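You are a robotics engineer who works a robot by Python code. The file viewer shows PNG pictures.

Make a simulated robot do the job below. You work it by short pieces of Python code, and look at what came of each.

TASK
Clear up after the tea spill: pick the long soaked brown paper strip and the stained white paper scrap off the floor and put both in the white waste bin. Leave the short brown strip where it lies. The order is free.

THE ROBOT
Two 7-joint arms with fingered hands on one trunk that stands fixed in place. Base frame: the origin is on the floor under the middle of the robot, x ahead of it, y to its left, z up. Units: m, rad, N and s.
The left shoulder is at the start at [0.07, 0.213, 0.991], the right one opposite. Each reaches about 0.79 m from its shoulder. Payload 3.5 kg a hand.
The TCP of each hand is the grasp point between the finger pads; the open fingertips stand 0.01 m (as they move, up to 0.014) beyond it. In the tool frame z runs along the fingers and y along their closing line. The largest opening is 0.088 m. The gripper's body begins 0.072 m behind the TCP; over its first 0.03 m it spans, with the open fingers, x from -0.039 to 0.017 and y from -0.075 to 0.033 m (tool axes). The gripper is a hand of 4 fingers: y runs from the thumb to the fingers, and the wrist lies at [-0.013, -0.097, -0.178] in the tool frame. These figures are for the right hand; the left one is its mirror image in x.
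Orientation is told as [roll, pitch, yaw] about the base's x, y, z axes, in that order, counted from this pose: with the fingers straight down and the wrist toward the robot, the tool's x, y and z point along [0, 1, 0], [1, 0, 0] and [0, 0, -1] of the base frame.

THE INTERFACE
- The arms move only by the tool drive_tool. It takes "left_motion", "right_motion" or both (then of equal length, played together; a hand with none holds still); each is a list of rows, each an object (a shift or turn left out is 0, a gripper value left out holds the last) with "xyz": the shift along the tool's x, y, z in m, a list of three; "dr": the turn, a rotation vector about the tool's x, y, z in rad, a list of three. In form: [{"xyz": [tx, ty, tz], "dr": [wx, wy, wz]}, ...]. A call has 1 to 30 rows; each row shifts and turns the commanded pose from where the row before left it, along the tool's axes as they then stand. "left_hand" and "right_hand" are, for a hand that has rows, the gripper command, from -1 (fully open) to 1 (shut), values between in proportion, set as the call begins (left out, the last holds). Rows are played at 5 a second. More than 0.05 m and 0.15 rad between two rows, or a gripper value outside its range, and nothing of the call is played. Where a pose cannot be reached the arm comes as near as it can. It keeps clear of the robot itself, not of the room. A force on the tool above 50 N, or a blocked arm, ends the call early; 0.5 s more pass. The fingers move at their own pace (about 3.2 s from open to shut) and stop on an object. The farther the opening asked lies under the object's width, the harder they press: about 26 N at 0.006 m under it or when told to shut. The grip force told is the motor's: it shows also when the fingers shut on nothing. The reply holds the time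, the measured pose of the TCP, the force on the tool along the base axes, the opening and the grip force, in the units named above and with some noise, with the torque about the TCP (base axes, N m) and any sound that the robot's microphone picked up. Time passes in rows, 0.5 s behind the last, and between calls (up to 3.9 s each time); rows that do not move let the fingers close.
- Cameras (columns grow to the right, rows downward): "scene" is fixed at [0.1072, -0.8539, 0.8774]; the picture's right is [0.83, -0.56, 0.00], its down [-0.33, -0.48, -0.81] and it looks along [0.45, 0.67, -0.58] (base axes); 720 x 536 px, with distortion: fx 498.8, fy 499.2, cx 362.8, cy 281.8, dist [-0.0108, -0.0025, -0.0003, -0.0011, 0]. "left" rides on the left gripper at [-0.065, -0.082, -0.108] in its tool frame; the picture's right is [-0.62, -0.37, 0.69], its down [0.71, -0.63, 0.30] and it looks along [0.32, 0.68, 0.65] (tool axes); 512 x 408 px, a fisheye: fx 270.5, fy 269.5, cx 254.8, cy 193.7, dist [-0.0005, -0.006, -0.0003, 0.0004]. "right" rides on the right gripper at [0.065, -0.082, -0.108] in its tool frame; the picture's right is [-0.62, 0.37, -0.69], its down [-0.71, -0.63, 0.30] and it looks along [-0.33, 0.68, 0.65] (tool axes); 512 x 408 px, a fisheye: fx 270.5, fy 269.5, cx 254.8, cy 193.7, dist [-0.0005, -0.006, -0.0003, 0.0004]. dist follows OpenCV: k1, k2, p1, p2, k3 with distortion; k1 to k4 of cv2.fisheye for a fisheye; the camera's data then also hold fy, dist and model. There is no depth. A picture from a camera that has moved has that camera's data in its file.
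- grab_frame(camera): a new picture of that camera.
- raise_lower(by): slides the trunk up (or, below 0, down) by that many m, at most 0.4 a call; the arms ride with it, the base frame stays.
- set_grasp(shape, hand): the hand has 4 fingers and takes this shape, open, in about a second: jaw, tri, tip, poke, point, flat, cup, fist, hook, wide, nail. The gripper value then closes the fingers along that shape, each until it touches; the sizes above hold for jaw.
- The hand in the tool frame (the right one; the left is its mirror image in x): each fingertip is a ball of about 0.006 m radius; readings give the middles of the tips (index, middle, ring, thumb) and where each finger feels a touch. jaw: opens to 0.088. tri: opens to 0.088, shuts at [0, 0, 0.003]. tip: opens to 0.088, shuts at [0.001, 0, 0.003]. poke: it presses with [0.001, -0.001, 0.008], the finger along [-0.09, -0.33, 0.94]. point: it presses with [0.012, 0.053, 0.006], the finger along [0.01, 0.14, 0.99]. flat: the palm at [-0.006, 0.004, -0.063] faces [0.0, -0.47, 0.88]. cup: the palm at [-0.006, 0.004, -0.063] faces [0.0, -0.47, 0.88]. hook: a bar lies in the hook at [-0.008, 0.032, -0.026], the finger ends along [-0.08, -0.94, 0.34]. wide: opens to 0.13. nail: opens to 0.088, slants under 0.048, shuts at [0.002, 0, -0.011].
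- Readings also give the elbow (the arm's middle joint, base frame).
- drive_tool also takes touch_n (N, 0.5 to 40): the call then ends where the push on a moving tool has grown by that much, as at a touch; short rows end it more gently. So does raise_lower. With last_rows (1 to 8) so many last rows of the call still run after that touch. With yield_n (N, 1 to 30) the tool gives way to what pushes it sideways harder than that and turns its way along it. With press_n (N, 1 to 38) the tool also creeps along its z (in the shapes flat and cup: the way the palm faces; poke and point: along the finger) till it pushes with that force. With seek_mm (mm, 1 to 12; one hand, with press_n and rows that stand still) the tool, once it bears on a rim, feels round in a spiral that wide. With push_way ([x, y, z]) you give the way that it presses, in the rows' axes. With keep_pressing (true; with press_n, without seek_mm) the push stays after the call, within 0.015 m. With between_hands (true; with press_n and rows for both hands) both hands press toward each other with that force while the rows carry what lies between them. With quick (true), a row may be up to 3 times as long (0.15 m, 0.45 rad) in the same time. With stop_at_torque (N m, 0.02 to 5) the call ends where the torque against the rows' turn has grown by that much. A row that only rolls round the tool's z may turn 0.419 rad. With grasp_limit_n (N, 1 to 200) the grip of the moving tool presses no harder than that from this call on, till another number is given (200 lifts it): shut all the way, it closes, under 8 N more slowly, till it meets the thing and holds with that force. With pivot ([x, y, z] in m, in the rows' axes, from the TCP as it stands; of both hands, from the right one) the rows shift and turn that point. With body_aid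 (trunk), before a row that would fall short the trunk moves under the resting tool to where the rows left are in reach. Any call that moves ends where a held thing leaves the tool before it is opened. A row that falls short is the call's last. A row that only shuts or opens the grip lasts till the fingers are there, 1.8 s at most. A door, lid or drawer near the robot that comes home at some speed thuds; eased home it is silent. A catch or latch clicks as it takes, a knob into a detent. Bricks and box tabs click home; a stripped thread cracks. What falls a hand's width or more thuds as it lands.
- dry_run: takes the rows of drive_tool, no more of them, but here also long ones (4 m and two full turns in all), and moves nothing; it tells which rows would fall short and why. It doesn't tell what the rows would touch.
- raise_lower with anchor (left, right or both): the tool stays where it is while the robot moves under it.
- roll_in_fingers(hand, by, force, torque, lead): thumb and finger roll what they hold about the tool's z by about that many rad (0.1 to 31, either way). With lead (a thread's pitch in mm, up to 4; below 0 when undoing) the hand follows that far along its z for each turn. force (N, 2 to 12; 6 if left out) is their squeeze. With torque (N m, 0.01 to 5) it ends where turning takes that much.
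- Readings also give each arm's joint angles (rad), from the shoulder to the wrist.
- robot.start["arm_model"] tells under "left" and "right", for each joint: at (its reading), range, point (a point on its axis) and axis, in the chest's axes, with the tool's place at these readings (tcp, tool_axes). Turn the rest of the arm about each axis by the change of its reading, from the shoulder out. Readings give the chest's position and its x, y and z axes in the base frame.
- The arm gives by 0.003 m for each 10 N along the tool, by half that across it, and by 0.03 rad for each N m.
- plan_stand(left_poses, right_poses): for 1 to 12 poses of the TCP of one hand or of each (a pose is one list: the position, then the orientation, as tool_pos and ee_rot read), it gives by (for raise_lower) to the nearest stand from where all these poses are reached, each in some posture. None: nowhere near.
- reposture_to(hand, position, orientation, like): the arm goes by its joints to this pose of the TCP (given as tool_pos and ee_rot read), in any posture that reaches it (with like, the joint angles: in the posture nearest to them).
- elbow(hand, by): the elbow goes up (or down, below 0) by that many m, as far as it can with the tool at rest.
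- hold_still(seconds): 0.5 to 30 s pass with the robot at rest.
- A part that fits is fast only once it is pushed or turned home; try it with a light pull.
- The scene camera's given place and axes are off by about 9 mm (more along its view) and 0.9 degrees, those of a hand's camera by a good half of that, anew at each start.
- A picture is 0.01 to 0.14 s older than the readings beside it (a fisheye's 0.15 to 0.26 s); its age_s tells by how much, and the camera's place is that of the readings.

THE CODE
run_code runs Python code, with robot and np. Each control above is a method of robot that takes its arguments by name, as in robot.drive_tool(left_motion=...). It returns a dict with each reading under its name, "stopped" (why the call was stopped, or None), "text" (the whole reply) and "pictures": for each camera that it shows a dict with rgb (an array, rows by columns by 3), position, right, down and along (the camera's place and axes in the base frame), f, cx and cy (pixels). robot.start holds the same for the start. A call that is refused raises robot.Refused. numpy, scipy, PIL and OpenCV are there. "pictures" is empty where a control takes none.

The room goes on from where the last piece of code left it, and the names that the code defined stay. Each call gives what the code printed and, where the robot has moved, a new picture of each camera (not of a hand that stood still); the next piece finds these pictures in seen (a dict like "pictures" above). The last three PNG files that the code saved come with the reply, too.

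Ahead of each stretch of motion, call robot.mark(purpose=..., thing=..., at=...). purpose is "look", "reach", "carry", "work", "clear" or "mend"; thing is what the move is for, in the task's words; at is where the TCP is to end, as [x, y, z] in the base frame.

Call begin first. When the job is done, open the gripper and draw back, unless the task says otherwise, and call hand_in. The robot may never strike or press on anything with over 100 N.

Request:
begin()

```text
The code runs in /workdir/runs/start0.
time: 0.0
left_tool_pos: [0.4003, -0.0684, 0.6181]
left_ee_rot: [0.0, 0.0, -0.001]
left_ft_force: [0.8, -0.9, 0.5]
left_moment: [0.01, 0.02, 0.01]
left_width: 0.0877
left_finger_force: 0.0
left_shape: jaw
left_fingertips: [[-0.0047, 0.0484, 0.0021], [0.0092, 0.05, 0.0035], [0.0227, 0.0501, -0.0002], [-0.0003, -0.0501, 0.0011]]
left_joint angles: [1.463, -0.199, 1.168, 1.677, 1.447, 0.757, 0.414]
left_elbow: [0.3487, 0.1295, 0.9492]
right_tool_pos: [0.2799, -0.3642, 0.6725]
right_ee_rot: [0.003, 0.002, 0.001]
right_ft_force: [-1.0, 0.1, 1.0]
right_moment: [0.01, -0.01, 0.0]
right_width: 0.0875
right_finger_force: 0.2
right_shape: jaw
right_fingertips: [[0.0055, 0.0486, 0.0023], [-0.0093, 0.0496, 0.0027], [-0.0223, 0.05, 0.0005], [-0.0003, -0.0499, 0.0013]]
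right_joint angles: [2.269, 0.749, -0.901, 2.499, -1.068, 0.52, -1.529]
right_elbow: [0.2364, -0.4292, 1.1068]
trunk travel left (down, up): [-0.554, 0.286]
chest position: [0.0023, -0.0014, 0.992]
chest axes: [[1.0, 0.0, -0.0025], [0.0, 1.0, 0.002], [0.0025, -0.002, 1.0]]
at 0 s; pictures: scene, right, left
```

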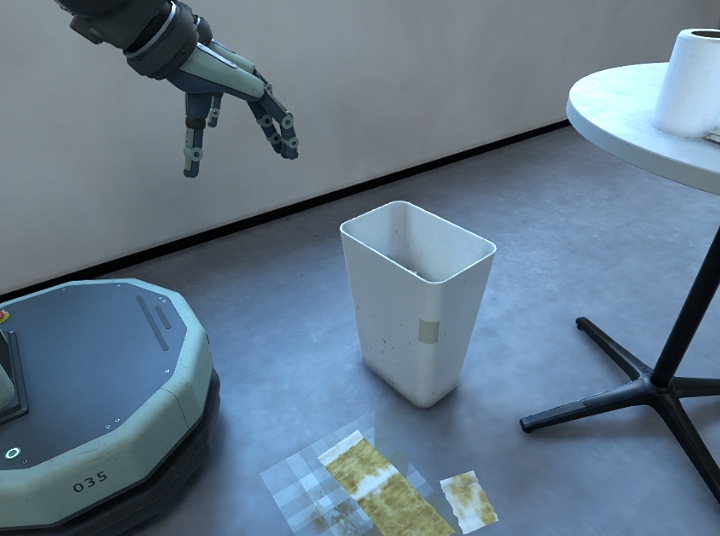

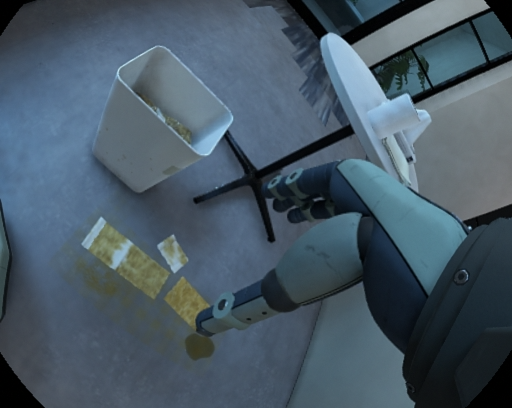

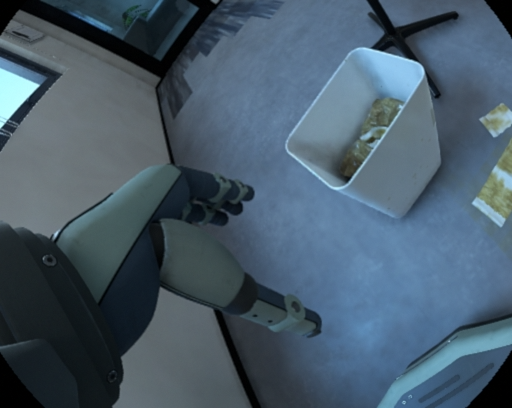

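```python
import cv2, json
from PIL import Image
S=robot.start
print(S.keys())
for k,v in S['pictures'].items():
    print(k,{a:b for a,b in v.items() if a!='rgb'})
print(json.dumps(S['arm_model'],default=str))
def save(n,rgb,box=None,s=3):
    im=Image.fromarray(np.asarray(rgb).astype(np.uint8))
    if box: im=im.crop(box)
    im=im.resize((int(im.width*s),int(im.height*s)),Image.BICUBIC); im.save(n)
P=S['pictures']
save('a.png',P['scene']['rgb'],(240,380,540,536),4)
save('b.png',P['right']['rgb'],(50,190,270,380),5)
save('c.png',P['left']['rgb'],(270,30,512,260),4)
```

```text
dict_keys(['stopped', 'text', 'time', 'left_tool_pos', 'left_ee_rot', 'left_ft_force', 'left_moment', 'left_width', 'left_finger_force', 'left_shape', 'left_fingertips', 'left_joint angles', 'left_elbow', 'right_tool_pos', 'right_ee_rot', 'right_ft_force', 'right_moment', 'right_width', 'right_finger_force', 'right_shape', 'right_fingertips', 'right_joint angles', 'right_elbow', 'trunk travel left (down, up)', 'chest position', 'chest axes', 'pictures', 'arm_model'])
scene {'position': array([ 0.1072, -0.8539,  0.8774]), 'right': array([ 0.8297, -0.5581,  0.    ]), 'down': array([-0.3258, -0.4844, -0.8119]), 'along': array([ 0.4532,  0.6737, -0.5838]), 'f': 498.8, 'cx': 362.8, 'cy': 281.8, 'fy': 499.2, 'dist': array([-0.0108, -0.0025, -0.0003, -0.0011,  0.    ]), 'model': 'radial', 'age_s': 0.072}
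right {'position': array([ 0.1988, -0.2988,  0.7821]), 'right': array([ 0.368 , -0.6211,  0.6919]), 'down': array([-0.6301, -0.7138, -0.3056]), 'along': array([ 0.6837, -0.3236, -0.654 ]), 'f': 270.5, 'cx': 254.8, 'cy': 193.7, 'fy': 269.5, 'dist': array([-0.0005, -0.006 , -0.0003,  0.0004]), 'model': 'fisheye', 'age_s': 0.216}
left {'position': array([ 0.3176, -0.1336,  0.7239]), 'right': array([-0.3676, -0.6194, -0.6937]), 'down': array([-0.6295,  0.7148, -0.3046]), 'along': array([ 0.6846,  0.3247, -0.6526]), 'f': 270.5, 'cx': 254.8, 'cy': 193.7, 'fy': 269.5, 'dist': array([-0.0005, -0.006 , -0.0003,  0.0004]), 'model': 'fisheye', 'age_s': 0.222}
{"left": {"at": [1.46206, -0.19862, 1.16763, 1.67779, 1.44758, 0.75712, 0.41294], "range": [[-1.15192, 2.96706], [-0.40143, 2.56563], [-2.56563, 2.56563], [0.03491, 2.51327], [-1.46608, 1.46608], [-2.00713, 2.00713], [-3.00197, 3.00197]], "point": [[0.0675, 0.1473, 0.0], [0.0675, 0.2148, -0.0001], [0.1538, 0.1973, -0.0093], [0.3488, 0.1305, -0.0413], [0.3041, -0.0722, -0.1243], [0.2997, -0.0525, -0.1938], [0.3331, -0.0527, -0.2376]], "axis": [[0.0, -1.0, 0.002], [0.1061, 0.0019, 0.9944], [-0.9748, 0.1975, 0.1036], [-0.0206, 0.3829, -0.9236], [0.9455, -0.2927, -0.1424], [-0.3199, -0.9166, -0.2398], [-0.6056, 0.0032, 0.7958]], "slides": [false, false, false, false, false, false, false], "tcp": [0.3975, -0.0658, -0.3711], "tool_axes": [[0.0006, 1.0, -0.0036], [1.0, -0.0006, 0.0048], [0.0048, -0.0036, -1.0]]}, "right": {"at": [2.26945, 0.7491, -0.90007, 2.49949, -1.06779, 0.52046, -1.52838], "range": [[-1.15192, 2.96706], [-0.40143, 2.56563], [-2.56563, 2.56563], [0.03491, 2.51327], [-1.46608, 1.46608], [-2.00713, 2.00713], [-3.00197, 3.00197]], "point": [[0.0675, -0.1435, 0.0006], [0.0675, -0.211, 0.0007], [0.1171, -0.2712, 0.0427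], [0.2324, -0.4283, 0.1169], [0.1418, -0.409, -0.0865], [0.1785, -0.3733, -0.1375], [0.2118, -0.3734, -0.1813]], "axis": [[0.0, -1.0, 0.002], [0.6451, -0.0015, -0.7641], [0.5595, -0.6801, 0.4737], [0.8288, 0.4545, -0.3265], [-0.3297, 0.868, 0.3714], [-0.7957, -0.0437, -0.6041], [0.6048, -0.0025, -0.7964]], "slides": [false, false, false, false, false, false, false], "tcp": [0.2761, -0.3612, -0.315], "tool_axes": [[0.0004, 1.0, -0.0028], [1.0, -0.0004, 0.0037], [0.0037, -0.0028, -1.0]]}}
at 0 s; pictures: a.png, b.png, c.png
```

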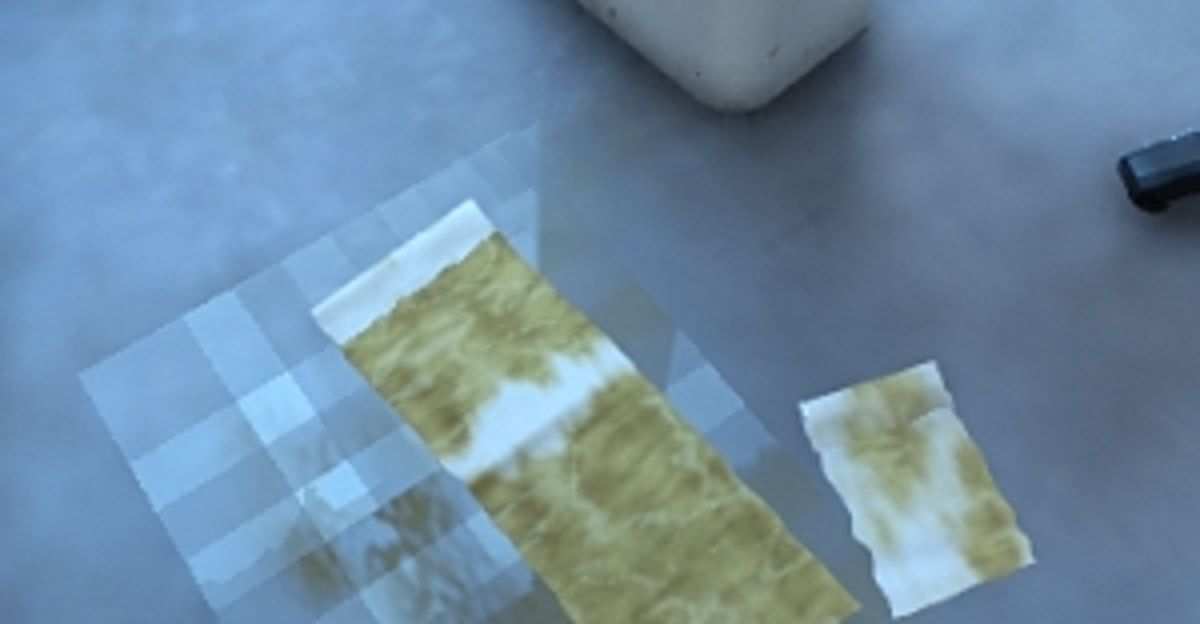

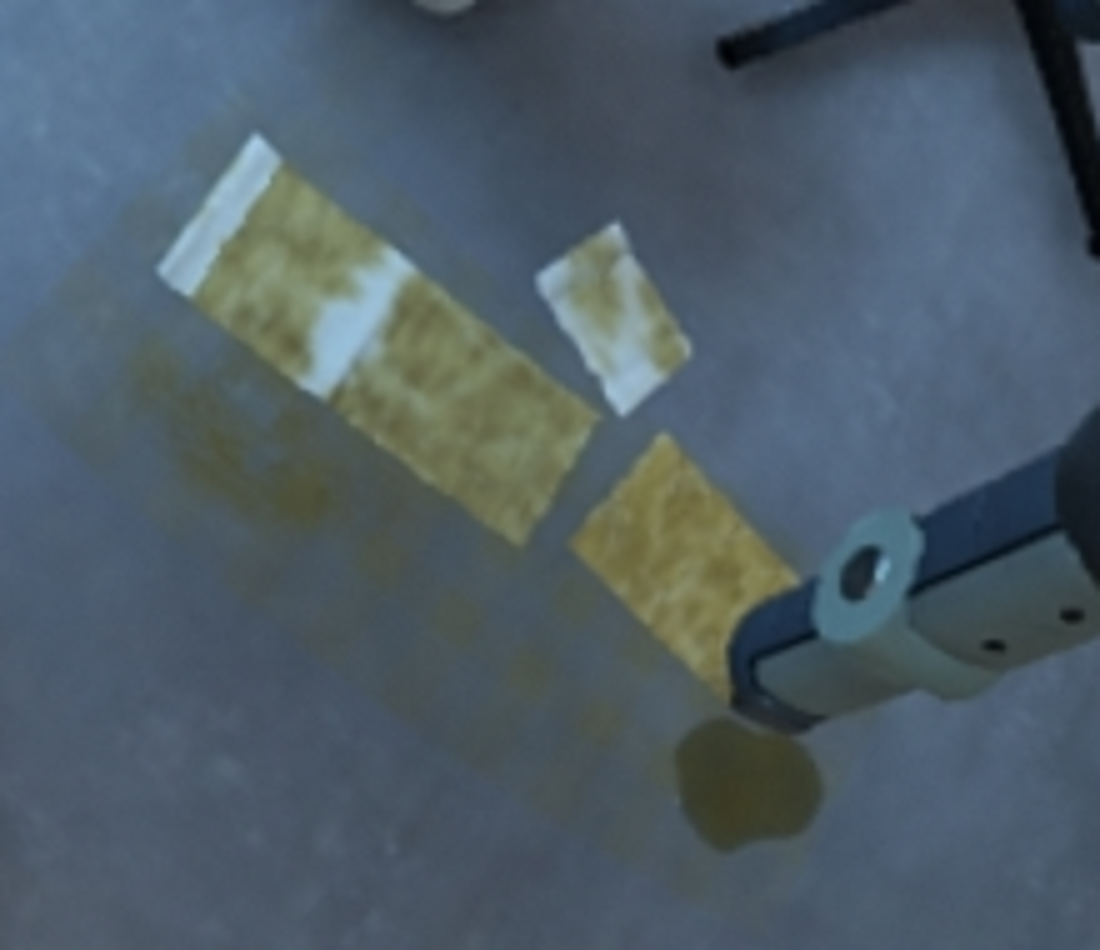

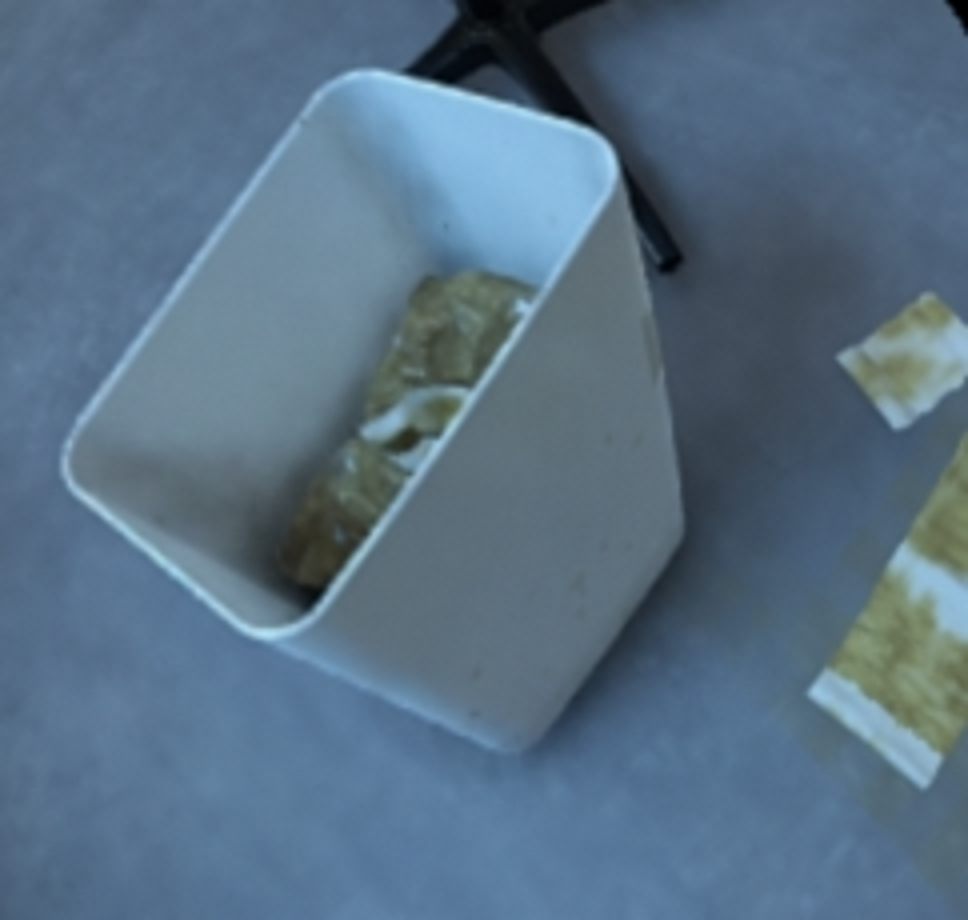

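```python
def ray(c,uv):
    K=np.array([[c['f'],0,c['cx']],[0,c['fy'],c['cy']],[0,0,1.]])
    p=np.array(uv,float).reshape(-1,1,2)
    if c['model']=='fisheye': n=cv2.fisheye.undistortPoints(p,K,np.array(c['dist'],float).reshape(4,1))
    else: n=cv2.undistortPoints(p,K,np.array(c['dist'],float))
    n=n.reshape(2)
    d=n[0]*np.array(c['right'])+n[1]*np.array(c['down'])+np.array(c['along'])
    return np.array(c['position']),d/np.linalg.norm(d)
def onz(c,uv,z=0.):
    o,d=ray(c,uv); return o+d*(z-o[2])/d[2]
def proj(c,X):
    X=np.array(X,float).reshape(-1,3)-np.array(c['position'])
    q=np.stack([X@np.array(c['right']),X@np.array(c['down']),X@np.array(c['along'])],1)
    if c['model']=='fisheye':
        r=np.hypot(q[:,0],q[:,1]); th=np.arctan2(r,q[:,2]); k=c['dist']
        td=th*(1+k[0]*th**2+k[1]*th**4+k[2]*th**6+k[3]*th**8)
        return np.stack([c['cx']+c['f']*td*q[:,0]/np.maximum(r,1e-9),c['cy']+c['fy']*td*q[:,1]/np.maximum(r,1e-9)],1)
    K=np.array([[c['f'],0,c['cx']],[0,c['fy'],c['cy']],[0,0,1.]])
    return cv2.projectPoints(q,np.zeros(3),np.zeros(3),K,np.array(c['dist'],float))[0].reshape(-1,2)
def tri(obs):
    A=np.zeros((3,3));b=np.zeros(3);R=[]
    for c,uv in obs:
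        o,d=ray(c,uv);M=np.eye(3)-np.outer(d,d);A+=M;b+=M@o;R.append((o,M))
    X=np.linalg.solve(A,b); return X,[round(float(np.linalg.norm(M@(X-o))),4) for o,M in R]
def ortho(c,x0,x1,y0,y1,z=0,res=0.001,grid=0.05):
    xs=np.arange(x1,x0,-res); ys=np.arange(y1,y0,-res)
    XX,YY=np.meshgrid(xs,ys,indexing='ij')
    uv=proj(c,np.stack([XX.ravel(),YY.ravel(),np.full(XX.size,z)],1)).reshape(*XX.shape,2).astype(np.float32)
    im=cv2.remap(np.ascontiguousarray(c['rgb']).astype(np.uint8),uv[...,0],uv[...,1],cv2.INTER_CUBIC)
    ov=im.copy()
    for x in np.arange(np.ceil(x0/grid)*grid,x1,grid):
        r=int(round((x1-x)/res)); cv2.line(ov,(0,r),(im.shape[1],r),(255,255,255),1)
    for y in np.arange(np.ceil(y0/grid)*grid,y1,grid):
        r=int(round((y1-y)/res)); cv2.line(ov,(r,0),(r,im.shape[0]),(255,255,255),1)
    im=cv2.addWeighted(im,.8,ov,.2,0)
    for x in np.arange(np.ceil(x0/grid)*grid,x1,grid):
        cv2.putText(im,'%.2f'%x,(0,int(round((x1-x)/res))),0,.4,(255,255,0),1)
    for y in np.arange(np.ceil(y0/grid)*grid,y1,grid):
        cv2.putText(im,'%.2f'%y,(int(round((y1-y)/res))-15,12),0,.4,(255,255,0),1)
    return im
np.set_printoptions(precision=4,suppress=True)
sc,rc,lc=P['scene'],P['right'],P['left']
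for n,c in (('a',sc),('b',rc),('c',lc)):
    Image.fromarray(ortho(c,0.1,0.95,-0.8,0.2)).save(n+'.png')
A=lambda u,v:(240+u/4-.375,380+v/4-.375)
B=lambda u,v:(50+u/5-.4,190+v/5-.4)
C=lambda u,v:(270+u/4-.375,30+v/4-.375)
pts={'L_farL':(A(472,199),B(257,132),C(808,692)),'L_nearL':(A(311,313),B(157,270),C(928,788)),'L_farR':(A(861,605),B(600,417),None),'L_nearR':(None,B(523,548),None),
's1':(A(800,404),B(535,277),C(898,430)),'s2':(A(934,361),B(617,221),C(837,357)),'s3':(A(1035,562),B(692,351),C(928,293)),'s4':(A(895,618),B(622,417),None),
'sh1':(None,B(665,431),None),'sh2':(None,B(570,543),None)}
for k,v in pts.items():
    ob=[(c,u) for c,u in zip((sc,rc,lc),v) if u is not None]
    print(k,[onz(c,u)[:2] for c,u in ob], tri(ob) if len(ob)>1 else '')
rim={'nl':((341,228),(118,72),(343,189)),'fl':((402,201),(161,46),(286,147)),'fr':((496,247),(233,118),(358,47)),'nr':((438,284),(205,156),(423,66))}
for k,v in rim.items(): print(k,tri(list(zip((sc,rc,lc),v))))
```

```text
L_farL [array([ 0.478 , -0.2832]), array([ 0.4688, -0.2932]), array([ 0.4618, -0.2839])] (array([ 0.4673, -0.2884,  0.0062]), [0.0074, 0.0049, 0.0086])
L_nearL [array([ 0.3718, -0.2962]), array([ 0.3654, -0.3036]), array([ 0.3579, -0.2965])] (array([ 0.3638, -0.2999,  0.0058]), [0.006, 0.0037, 0.0077])
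L_farR [array([ 0.5005, -0.5639]), array([ 0.487 , -0.5686])] (array([ 0.49  , -0.567 ,  0.0089]), [0.0059, 0.0059])
L_nearR [array([ 0.3866, -0.574 ])] 
s1 [array([ 0.5433, -0.4733]), array([ 0.5292, -0.4809]), array([ 0.524 , -0.4713])] (array([ 0.5304, -0.4761,  0.0038]), [0.0099, 0.0048, 0.0088])
s2 [array([ 0.6139, -0.4926]), array([ 0.5993, -0.502 ]), array([ 0.5936, -0.4907])] (array([ 0.5999, -0.4961,  0.0042]), [0.01, 0.0055, 0.0092])
s3 [array([ 0.5794, -0.5935]), array([ 0.5664, -0.5963]), array([ 0.5632, -0.5824])] (array([ 0.5716, -0.5932, -0.005 ]), [0.0092, 0.0057, 0.0085])
s4 [array([ 0.509 , -0.5768]), array([ 0.497 , -0.5809])] (array([ 0.4996, -0.5793,  0.0079]), [0.0053, 0.0053])
sh1 [array([ 0.5093, -0.6109])] 
sh2 [array([ 0.4083, -0.5977])] 
nl (array([ 0.5572, -0.0977,  0.3726]), [0.0072, 0.0061, 0.0113])
fl (array([ 0.7305, -0.0722,  0.3663]), [0.0138, 0.0081, 0.0134])
fr (array([ 0.7534, -0.3336,  0.373 ]), [0.0132, 0.0093, 0.0116])
nr (array([ 0.5964, -0.3516,  0.3672]), [0.0087, 0.0068, 0.0085])
at 0 s; pictures: a.png, b.png, c.png
```

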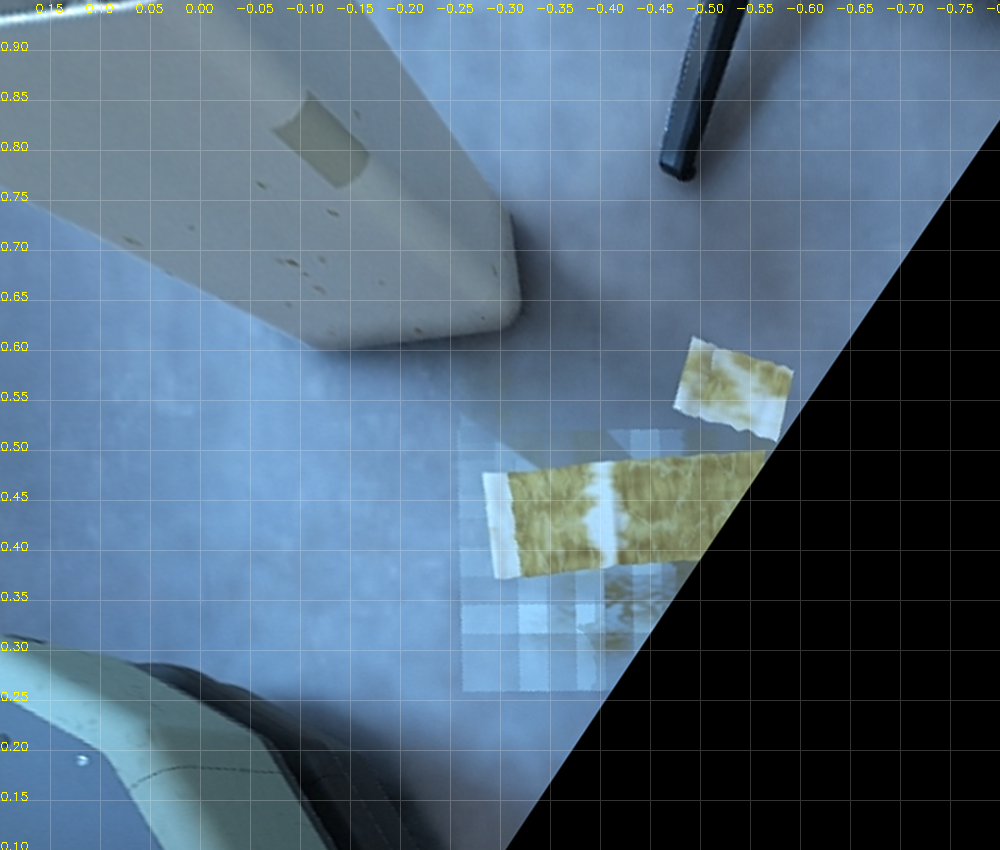

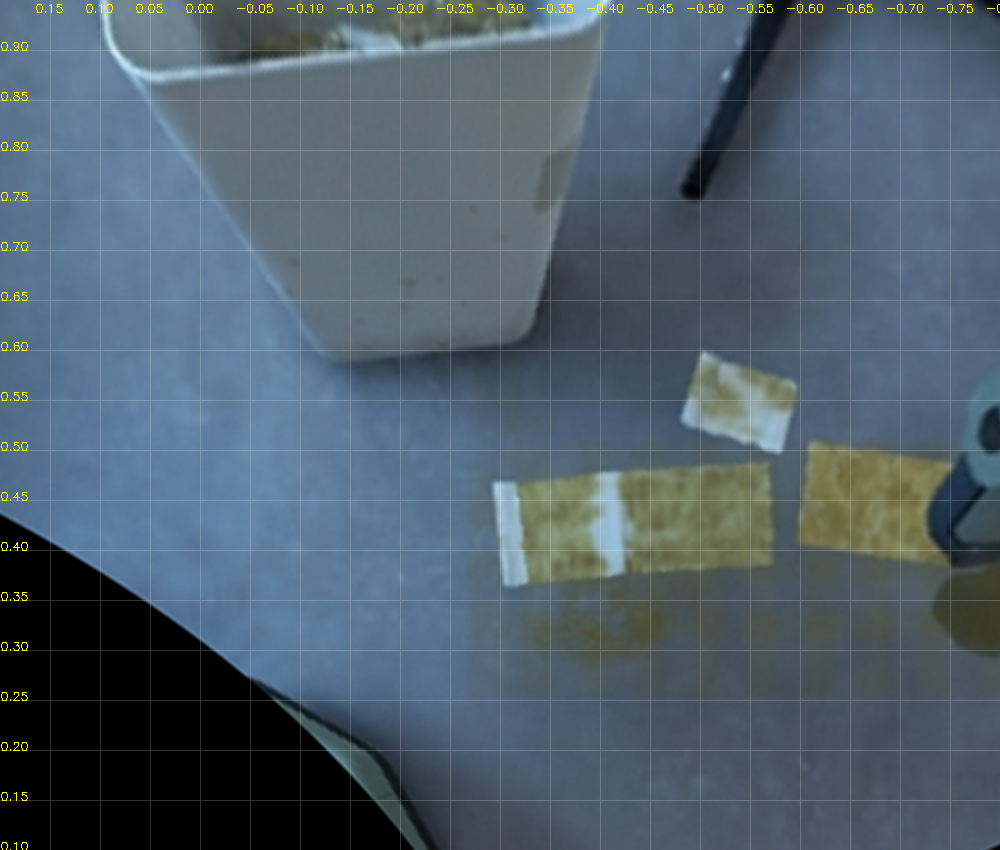

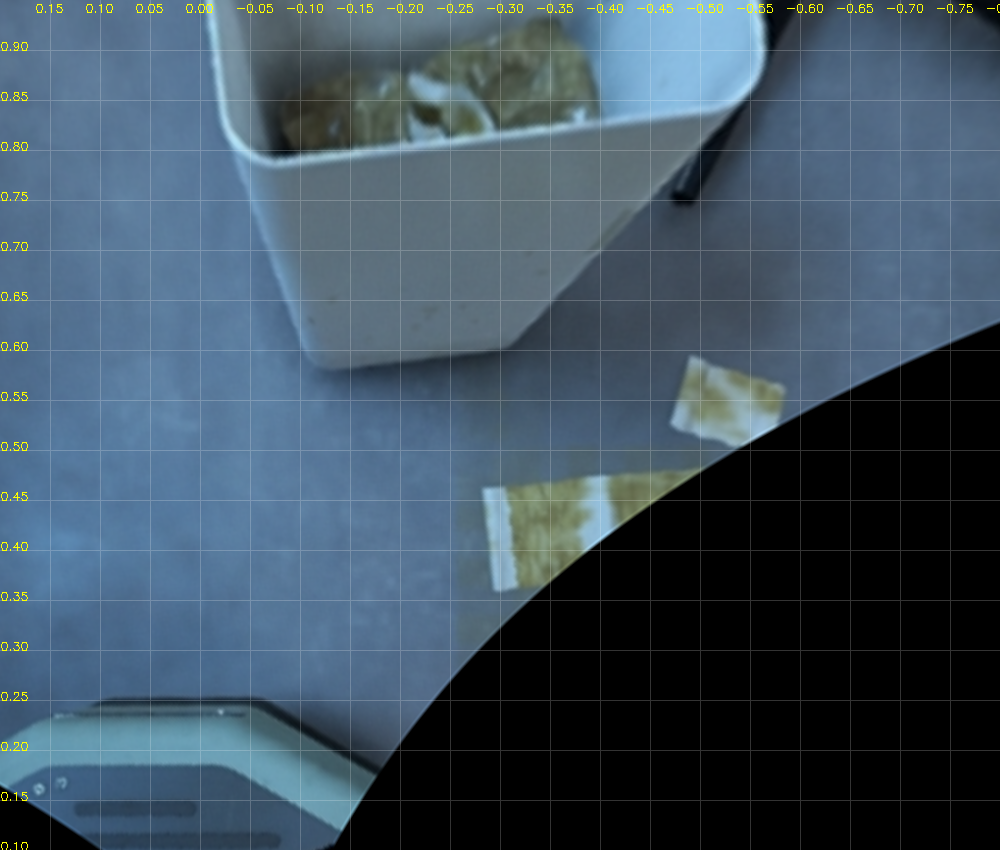

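```python
d=np.deg2rad
def ps(poses):
    try:
        r=robot.plan_stand(right_poses=poses); return r['text'] if isinstance(r,dict) else r
    except robot.Refused as e: return 'REF '+str(e)
for yaw in (0,-45,-85):
    print('strip',yaw,ps([[0.427,-0.433,0.005,0,0,d(yaw)]]))
for yaw in (-17,-60,-90,-107,73):
    print('scrap',yaw,ps([[0.55,-0.536,0.005,0,0,d(yaw)]]))
for yaw in (0,-45,-85):
    print('bin',yaw,ps([[0.66,-0.214,0.56,0,0,d(yaw)],[0.66,-0.214,0.40,0,0,d(yaw)]]))
# table
print(tri([(sc,(655,385)),(rc,(254,176)),(lc,(392,34))]))
print(tri([(sc,(700,34)),(rc,(412,107))]))
for z in (0.6,0.65,0.7,0.72):
    print(z,[onz(sc,u,z)[:2] for u in ((567,100),(590,122),(640,149),(719,174),(600,70),(660,62))])
    print('  ',[onz(rc,u,z)[:2] for u in ((328,34),(327,60),(345,105),(370,150),(360,62))])
```

```text
strip 0 by: -0.5
strip -45 by: -0.5
strip -85 by: -0.5
scrap -17 by: None
scrap -60 by: None
scrap -90 by: None
scrap -107 by: None
scrap 73 by: None
bin 0 by: -0.3
bin -45 by: -0.3
bin -85 by: None
(array([ 1.0132, -0.5997,  0.0773]), [0.0155, 0.0099, 0.0091])
(array([ 0.7999, -0.5417,  0.7619]), [0.0121, 0.0121])
0.6 [array([ 0.9905, -0.2534]), array([ 0.9131, -0.3608]), array([ 0.867 , -0.4824]), array([ 0.8718, -0.5971]), array([ 1.2629, -0.1376]), array([ 1.4674, -0.1678])]
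   [array([ 1.2139, -0.3191]), array([ 0.9525, -0.3727]), array([ 0.839 , -0.4794]), array([ 0.8166, -0.6093]), array([ 1.4868, -0.5122])]
0.65 [array([ 0.8313, -0.3616]), array([ 0.7678, -0.4497]), array([ 0.73  , -0.5494]), array([ 0.734 , -0.6434]), array([ 1.0546, -0.2667]), array([ 1.2223, -0.2915])]
   [array([ 0.9352, -0.3135]), array([ 0.7455, -0.3524]), array([ 0.6632, -0.4298]), array([ 0.647 , -0.5241]), array([ 1.1331, -0.4536])]
0.7 [array([ 0.6721, -0.4699]), array([ 0.6226, -0.5385]), array([ 0.5931, -0.6163]), array([ 0.5961, -0.6897]), array([ 0.8463, -0.3958]), array([ 0.9771, -0.4151])]
   [array([ 0.6565, -0.3079]), array([ 0.5386, -0.3321]), array([ 0.4874, -0.3802]), array([ 0.4773, -0.4388]), array([ 0.7795, -0.395 ])]
0.72 [array([ 0.6084, -0.5132]), array([ 0.5645, -0.5741]), array([ 0.5383, -0.6431]), array([ 0.541 , -0.7082]), array([ 0.763 , -0.4475]), array([ 0.879 , -0.4646])]
   [array([ 0.545 , -0.3057]), array([ 0.4558, -0.324 ]), array([ 0.4171, -0.3604]), array([ 0.4095, -0.4047]), array([ 0.638 , -0.3716])]
at 0 s; pictures: scene
```

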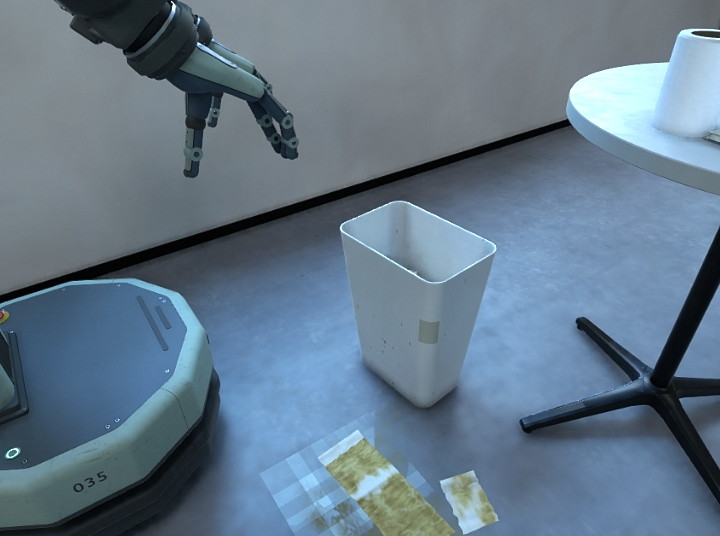

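```python
from scipy.spatial.transform import Rotation as Rot, Slerp
from scipy.optimize import least_squares
AM=S['arm_model']
R0=np.array([[0,1,0],[1,0,0],[0,0,-1.]]).T
def Rrpy(e): return Rot.from_euler('xyz',e).as_matrix()@R0
def rpy(R): return Rot.from_matrix(R@R0.T).as_euler('xyz')
def fk(q,h,side='right'):
    m=AM[side]; R=np.eye(3); t=np.array([0.0023,-0.0014,h]); pts=[]
    for i in range(7):
        p=np.array(m['point'][i]); a=np.array(m['axis'][i]); a/=np.linalg.norm(a)
        pts.append(R@p+t)
        Ri=Rot.from_rotvec(a*(q[i]-m['at'][i])).as_matrix()
        t=t+R@(p-Ri@p); R=R@Ri
    return R@np.array(m['tcp'])+t, R@np.array(m['tool_axes']).T, np.array(pts)
def ik(p,R,h,q0,side='right',w=0.002):
    rg=np.array(AM[side]['range'])
    q0=np.clip(q0,rg[:,0]+.021,rg[:,1]-.021)
    def f(q):
        a,b,_=fk(q,h,side); return np.r_[a-p,0.3*Rot.from_matrix(b@R.T).as_rotvec(),w*(q-q0)]
    r=least_squares(f,q0,bounds=(rg[:,0]+.02,rg[:,1]-.02))
    return r.x,np.linalg.norm(r.fun[:3]),np.linalg.norm(r.fun[3:6])/.3
q0=np.array(S['right_joint angles'])
print(fk(q0,0.992))
for nm,p,yaws in (('strip',[0.427,-0.433,0.008],(0,-45,-85)),('scrap',[0.55,-0.536,0.008],(-17,-40,-60,-90,-107))):
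  for h in (0.49,0.44):
    for yaw in yaws:
        q,e,er=ik(np.array(p),Rrpy([0,0,d(yaw)]),h,np.array([1.2,.7,-.9,1.,-.5,.3,-1.]))
        pts=fk(q,h)[2]
        print(nm,h,yaw,q.round(2),round(e,4),round(er,3),'elb',pts[3].round(2),'wr',pts[4].round(2),pts[5].round(2))
```

```text
(array([ 0.2781, -0.363 ,  0.6769]), array([[-0.0001,  1.    ,  0.003 ],
       [ 1.    ,  0.0001, -0.0037],
       [-0.0037,  0.003 , -1.    ]]), array([[ 0.0698, -0.1449,  0.9926],
       [ 0.0698, -0.2124,  0.9927],
       [ 0.1194, -0.2726,  1.0347],
       [ 0.2347, -0.4297,  1.1088],
       [ 0.144 , -0.4106,  0.9055],
       [ 0.1807, -0.3749,  0.8544],
       [ 0.2139, -0.3751,  0.8106]]))
strip 0.49 0 [ 1.55  0.56 -0.33  1.48 -0.7   0.48 -0.61] 0.0 0.0 elb [ 0.31 -0.38  0.46] wr [ 0.31 -0.46  0.25] [ 0.33 -0.45  0.19]
strip 0.49 -45 [1.63 0.62 0.13 1.63 0.29 0.65 0.22] 0.0 0.0 elb [ 0.31 -0.38  0.48] wr [ 0.36 -0.37  0.26] [ 0.35 -0.37  0.19]
strip 0.49 -85 [1.56 0.33 0.12 1.44 0.71 0.15 1.15] 0.0 0.0 elb [ 0.35 -0.3   0.46] wr [ 0.41 -0.3   0.25] [ 0.41 -0.34  0.19]
strip 0.44 0 [ 1.74  0.54 -0.45  1.65 -0.74  0.46 -0.65] 0.0 0.0 elb [ 0.32 -0.38  0.46] wr [ 0.31 -0.47  0.25] [ 0.33 -0.45  0.19]
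strip 0.44 -45 [ 1.83  0.56 -0.02  1.79  0.29  0.63  0.29] 0.0 0.0 elb [ 0.32 -0.37  0.48] wr [ 0.36 -0.36  0.26] [ 0.35 -0.37  0.19]
strip 0.44 -85 [1.74 0.28 0.01 1.62 0.65 0.12 1.21] 0.0 0.0 elb [ 0.35 -0.29  0.46] wr [ 0.41 -0.3   0.24] [ 0.41 -0.34  0.19]
scrap 0.49 -17 [ 1.22  0.62 -0.03  0.56 -0.35 -0.06 -0.07] 0.0001 0.0 elb [ 0.29 -0.38  0.38] wr [ 0.41 -0.51  0.24] [ 0.45 -0.52  0.19]
scrap 0.49 -40 [1.34 0.55 0.04 0.74 0.03 0.01 0.17] 0.0 0.0 elb [ 0.31 -0.37  0.41] wr [ 0.43 -0.46  0.24] [ 0.47 -0.48  0.19]
scrap 0.49 -60 [ 1.29  0.46  0.12  0.63  0.33 -0.12  0.44] 0.0 0.0 elb [ 0.32 -0.34  0.39] wr [ 0.46 -0.42  0.24] [ 0.49 -0.46  0.19]
scrap 0.49 -90 [ 1.08  0.33 -0.55  0.2   0.02 -0.77  1.56] 0.0086 0.014 elb [ 0.3  -0.32  0.34] wr [ 0.48 -0.4   0.23] [ 0.53 -0.44  0.19]
scrap 0.49 -107 [ 1.1   0.32 -0.54  0.2   0.   -0.94  1.8 ] 0.0257 0.047 elb [ 0.3  -0.32  0.34] wr [ 0.48 -0.4   0.24] [ 0.54 -0.43  0.2 ]
scrap 0.44 -17 [ 1.51  0.62 -0.19  0.88 -0.36  0.01 -0.12] 0.0 0.0 elb [ 0.3  -0.39  0.4 ] wr [ 0.41 -0.51  0.24] [ 0.45 -0.52  0.19]
scrap 0.44 -40 [ 1.58  0.56 -0.06  1.    0.04  0.06  0.14] 0.0 0.0 elb [ 0.32 -0.37  0.41] wr [ 0.44 -0.46  0.25] [ 0.47 -0.48  0.19]
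scrap 0.44 -60 [ 1.54  0.49  0.04  0.92  0.35 -0.05  0.43] 0.0 0.0 elb [ 0.33 -0.35  0.4 ] wr [ 0.47 -0.42  0.24] [ 0.49 -0.46  0.19]
scrap 0.44 -90 [ 1.29  0.32 -0.09  0.43  0.54 -0.61  0.92] 0.0001 0.0 elb [ 0.33 -0.31  0.34] wr [ 0.5  -0.38  0.22] [ 0.54 -0.44  0.19]
scrap 0.44 -107 [ 1.18  0.33 -0.54  0.2   0.01 -1.03  1.73] 0.008 0.016 elb [ 0.31 -0.32  0.31] wr [ 0.5  -0.4   0.22] [ 0.56 -0.44  0.19]
at 0 s; pictures: none, as the robot has not moved
```

```python
from scipy.interpolate import PchipInterpolator
from scipy.spatial.transform import RotationSpline
st=S
def cur(side='right'): return np.array(st[side+'_tool_pos']),Rrpy(st[side+'_ee_rot'])
def path(wps,start=None,step=0.035,rstep=0.11,ease=True):
    p,R=start if start else cur()
    Ps=[p]+[np.array(w[0],float) for w in wps]; Rs=[R]+[w[1] for w in wps]
    L=[0]
    for i in range(1,len(Ps)):
        L.append(L[-1]+max(np.linalg.norm(Ps[i]-Ps[i-1])/step,np.linalg.norm(Rot.from_matrix(Rs[i-1].T@Rs[i]).as_rotvec())/rstep,1e-3))
    n=int(np.ceil(L[-1]))
    w=np.r_[.4,np.ones(max(n-1,0)),.6,.3] if (ease and n>2) else np.ones(n)
    s=np.clip(np.cumsum(w)/w.sum()*L[-1],0,L[-1])
    pp=PchipInterpolator(L,np.array(Ps))(s); rr=Slerp(L,Rot.from_matrix(np.array(Rs)))(s).as_matrix()
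    rows=[];poses=[]
    for a,b in zip(pp,rr):
        rows.append({'xyz':(R.T@(a-p)).tolist(),'dr':Rot.from_matrix(R.T@b).as_rotvec().tolist()}); p,R=a,b; poses.append((a,b))
    return rows,poses
def sim(poses,h,q,every=3):
    for i,(p,R) in enumerate(poses):
        q,e,er=ik(p,R,h,q); pts=fk(q,h)[2]
        if i%every==0 or i==len(poses)-1 or e>.002: print(i,p.round(3),q.round(2),round(e,4),round(er,3),'elb',pts[3].round(2),'wr',pts[4].round(2))
    return q
def show(r):
    global st
    st=r
    print('\n'.join(l for l in r['text'].split('\n') if not l.startswith('left_') or l.startswith('left_tool_pos') or l.startswith('left_ft'))); print('stopped',r['stopped'])
gv=lambda w:1-2*w/0.088
Rs_=Rrpy([0,0,d(-85.5)])
rows,po=path([([0.428,-0.432,0.05],Rs_),([0.428,-0.432,0.008],Rs_)],start=(np.array([.28,-.364,.122]),Rrpy([0,0,0])))
q=sim(po,0.442,q0)
Rb=Rrpy([0,d(-20),d(-5)])
rows,po=path([([0.428,-0.432,0.2],Rs_),([0.46,-0.42,0.5],Rrpy([0,d(-15),d(-40)])),([0.65,-0.22,0.56],Rb),([0.65,-0.215,0.42],Rb)],start=po[-1]);print(len(rows))
q=sim(po,0.442,q)
```

```text
0 [ 0.288 -0.368  0.122] [ 2.24  0.72 -0.85  2.47 -1.03  0.56 -1.42] 0.0 0.0 elb [ 0.24 -0.42  0.56] wr [ 0.16 -0.41  0.35]
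3 [ 0.341 -0.392  0.118] [ 2.18  0.43 -0.67  2.35 -0.68  0.76 -0.59] 0.0 0.0 elb [ 0.3  -0.35  0.57] wr [ 0.24 -0.4   0.36]
6 [ 0.382 -0.411  0.109] [ 2.11  0.19 -0.49  2.22 -0.14  0.7   0.31] 0.0 0.0 elb [ 0.33 -0.28  0.57] wr [ 0.31 -0.35  0.36]
9 [ 0.411 -0.424  0.092] [ 2.03  0.11 -0.35  2.05  0.2   0.46  0.86] 0.0 0.0 elb [ 0.34 -0.25  0.55] wr [ 0.36 -0.32  0.33]
12 [ 0.426 -0.431  0.067] [ 1.92  0.09 -0.26  1.86  0.38  0.18  1.19] 0.0 0.0 elb [ 0.35 -0.25  0.52] wr [ 0.39 -0.3   0.3 ]
15 [ 0.428 -0.432  0.02 ] [ 1.76  0.11 -0.2   1.66  0.46  0.04  1.35] 0.0 0.0 elb [ 0.36 -0.25  0.47] wr [ 0.41 -0.29  0.26]
16 [ 0.428 -0.432  0.008] [ 1.72  0.11 -0.19  1.63  0.46  0.04  1.36] 0.0 0.0 elb [ 0.36 -0.25  0.46] wr [ 0.41 -0.29  0.24]
29
0 [ 0.428 -0.432  0.021] [ 1.76  0.1  -0.2   1.67  0.46  0.04  1.35] 0.0 0.0 elb [ 0.36 -0.25  0.47] wr [ 0.41 -0.29  0.26]
3 [ 0.428 -0.432  0.122] [ 2.09  0.08 -0.25  1.9   0.44 -0.02  1.26] 0.0 0.0 elb [ 0.34 -0.24  0.57] wr [ 0.4  -0.29  0.36]
6 [ 0.428 -0.432  0.224] [ 2.41  0.02 -0.31  2.04  0.43 -0.12  1.11] 0.0 0.0 elb [ 0.29 -0.23  0.64] wr [ 0.39 -0.29  0.45]
9 [ 0.434 -0.43   0.342] [ 2.76 -0.07 -0.38  2.14  0.35 -0.14  0.75] 0.0 0.0 elb [ 0.2  -0.2   0.71] wr [ 0.34 -0.28  0.56]
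12 [ 0.447 -0.425  0.451] [ 2.95 -0.24 -0.59  2.07  0.02 -0.25  0.46] 0.0 0.0 elb [ 0.15 -0.16  0.72] wr [ 0.31 -0.29  0.64]
15 [ 0.467 -0.415  0.508] [ 2.95 -0.31 -0.79  1.98 -0.33 -0.27  0.31] 0.0 0.0 elb [ 0.14 -0.14  0.72] wr [ 0.29 -0.3   0.68]
18 [ 0.545 -0.337  0.538] [ 2.89 -0.32 -0.65  1.75 -0.39 -0.33  0.38] 0.0 0.0 elb [ 0.16 -0.14  0.71] wr [ 0.34 -0.27  0.7 ]
21 [ 0.631 -0.243  0.557] [ 2.74 -0.29 -0.51  1.41 -0.42 -0.4   0.45] 0.0 0.0 elb [ 0.2  -0.14  0.7 ] wr [ 0.41 -0.22  0.71]
24 [ 0.65  -0.218  0.542] [ 2.69 -0.27 -0.47  1.38 -0.46 -0.32  0.4 ] 0.0 0.0 elb [ 0.22 -0.15  0.69] wr [ 0.43 -0.22  0.7 ]
27 [ 0.65  -0.215  0.434] [ 2.59 -0.34 -0.44  1.62 -0.39 -0.01  0.37] 0.0 0.0 elb [ 0.24 -0.13  0.67] wr [ 0.44 -0.21  0.61]
28 [ 0.65  -0.215  0.42 ] [ 2.57 -0.35 -0.44  1.64 -0.37  0.03  0.37] 0.0 0.0 elb [ 0.24 -0.12  0.67] wr [ 0.44 -0.21  0.6 ]
at 0 s; pictures: none, as the robot has not moved
```

```python
robot.mark(purpose='reach',thing='long soaked brown paper strip',at=[0.428,-0.432,0.008])
show(robot.raise_lower(by=-0.4))
rows,po=path([([0.428,-0.432,0.20],Rs_)])
dr=robot.dry_run(right_motion=rows); print(dr['text'] if isinstance(dr,dict) else dr)
if st['stopped'] is None:
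    show(robot.drive_tool(right_motion=rows,right_hand=gv(0.07)))
```

```text
time: 5.4
left_tool_pos: [0.4004, -0.0689, 0.2174]
left_ft_force: [0.1, -1.0, -0.2]
right_tool_pos: [0.2797, -0.3634, 0.2739]
right_ee_rot: [0.003, 0.002, 0.001]
right_ft_force: [0.3, -0.3, -0.5]
right_moment: [-0.03, 0.03, 0.03]
right_width: 0.0879
right_finger_force: 0.0
right_shape: jaw
right_fingertips: [[0.0055, 0.0486, 0.0023], [-0.0093, 0.0496, 0.0027], [-0.0223, 0.05, 0.0005], [-0.0003, -0.0499, 0.0013]]
right_joint angles: [2.269, 0.745, -0.899, 2.498, -1.065, 0.518, -1.52]
right_elbow: [0.2367, -0.4305, 0.7072]
trunk travel left (down, up): [-0.154, 0.686]
chest position: [0.0016, -0.001, 0.5916]
chest axes: [[1.0, 0.0, -0.0025], [0.0, 1.0, 0.0019], [0.0025, -0.0019, 1.0]]
stopped None
every row is in reach
right fingertips at the last pose, as now bent (base frame): [[0.436, -0.481, 0.199], [0.422, -0.483, 0.198], [0.408, -0.484, 0.201], [0.423, -0.382, 0.199]]
time: 9.6
left_tool_pos: [0.4, -0.0689, 0.2166]
left_ft_force: [1.0, -0.3, 0.4]
right_tool_pos: [0.4262, -0.4319, 0.1992]
right_ee_rot: [0.004, 0.002, -1.494]
right_ft_force: [0.3, 0.1, -0.6]
right_moment: [0.01, 0.03, 0.0]
right_width: 0.0694
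right_finger_force: 0.0
right_shape: jaw
right_fingertips: [[0.0058, 0.0417, 0.0032], [-0.0098, 0.0409, 0.0027], [-0.0233, 0.0404, -0.0003], [0.0004, -0.0419, 0.0017]]
right_joint angles: [1.874, 0.086, -0.227, 1.772, 0.436, 0.044, 1.346]
right_elbow: [0.3581, -0.2415, 0.652]
right joints allow a turn about the tool's z of: [3.142, -2.967]
trunk travel left (down, up): [-0.154, 0.686]
chest position: [0.0023, -0.0014, 0.5909]
chest axes: [[1.0, 0.0, -0.0033], [0.0, 1.0, 0.0013], [0.0033, -0.0013, 1.0]]
stopped None
at 10 s; pictures: scene, right, left
```

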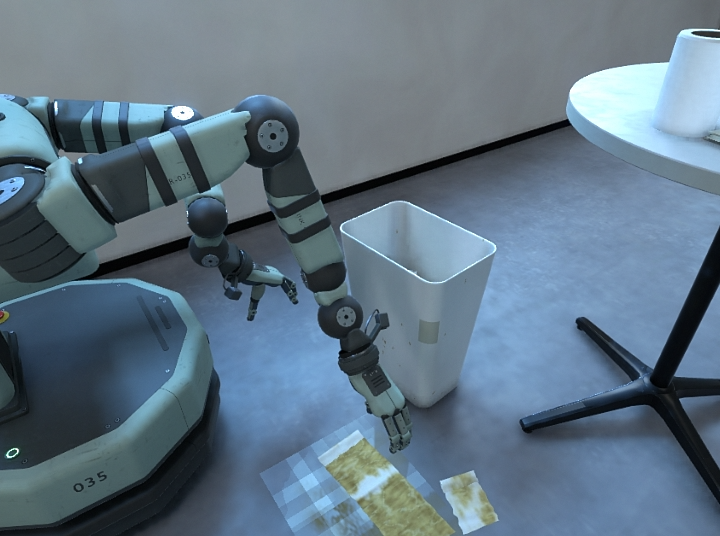

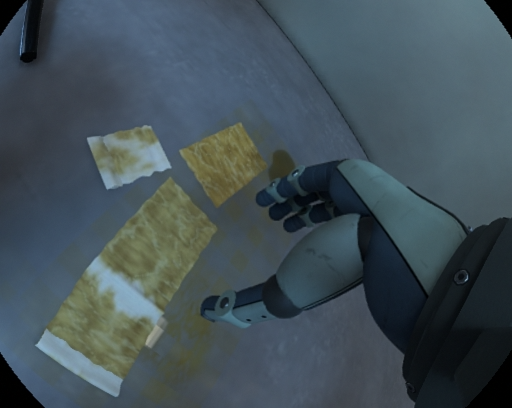

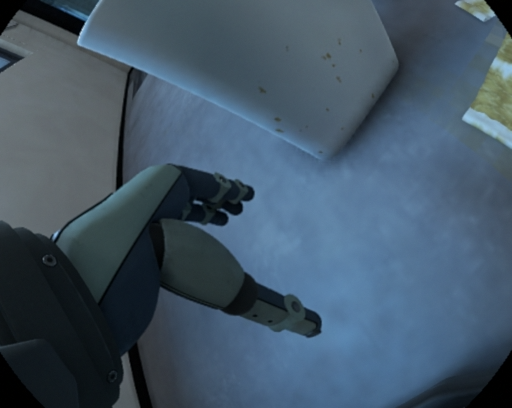

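```python
r1=seen['right']
Image.fromarray(ortho(r1,0.28,0.68,-0.8,-0.25,res=0.0005)).save('a.png')
save('b.png',r1['rgb'],(20,100,300,408),4)
```

```text
at 10 s; pictures: a.png, b.png
```

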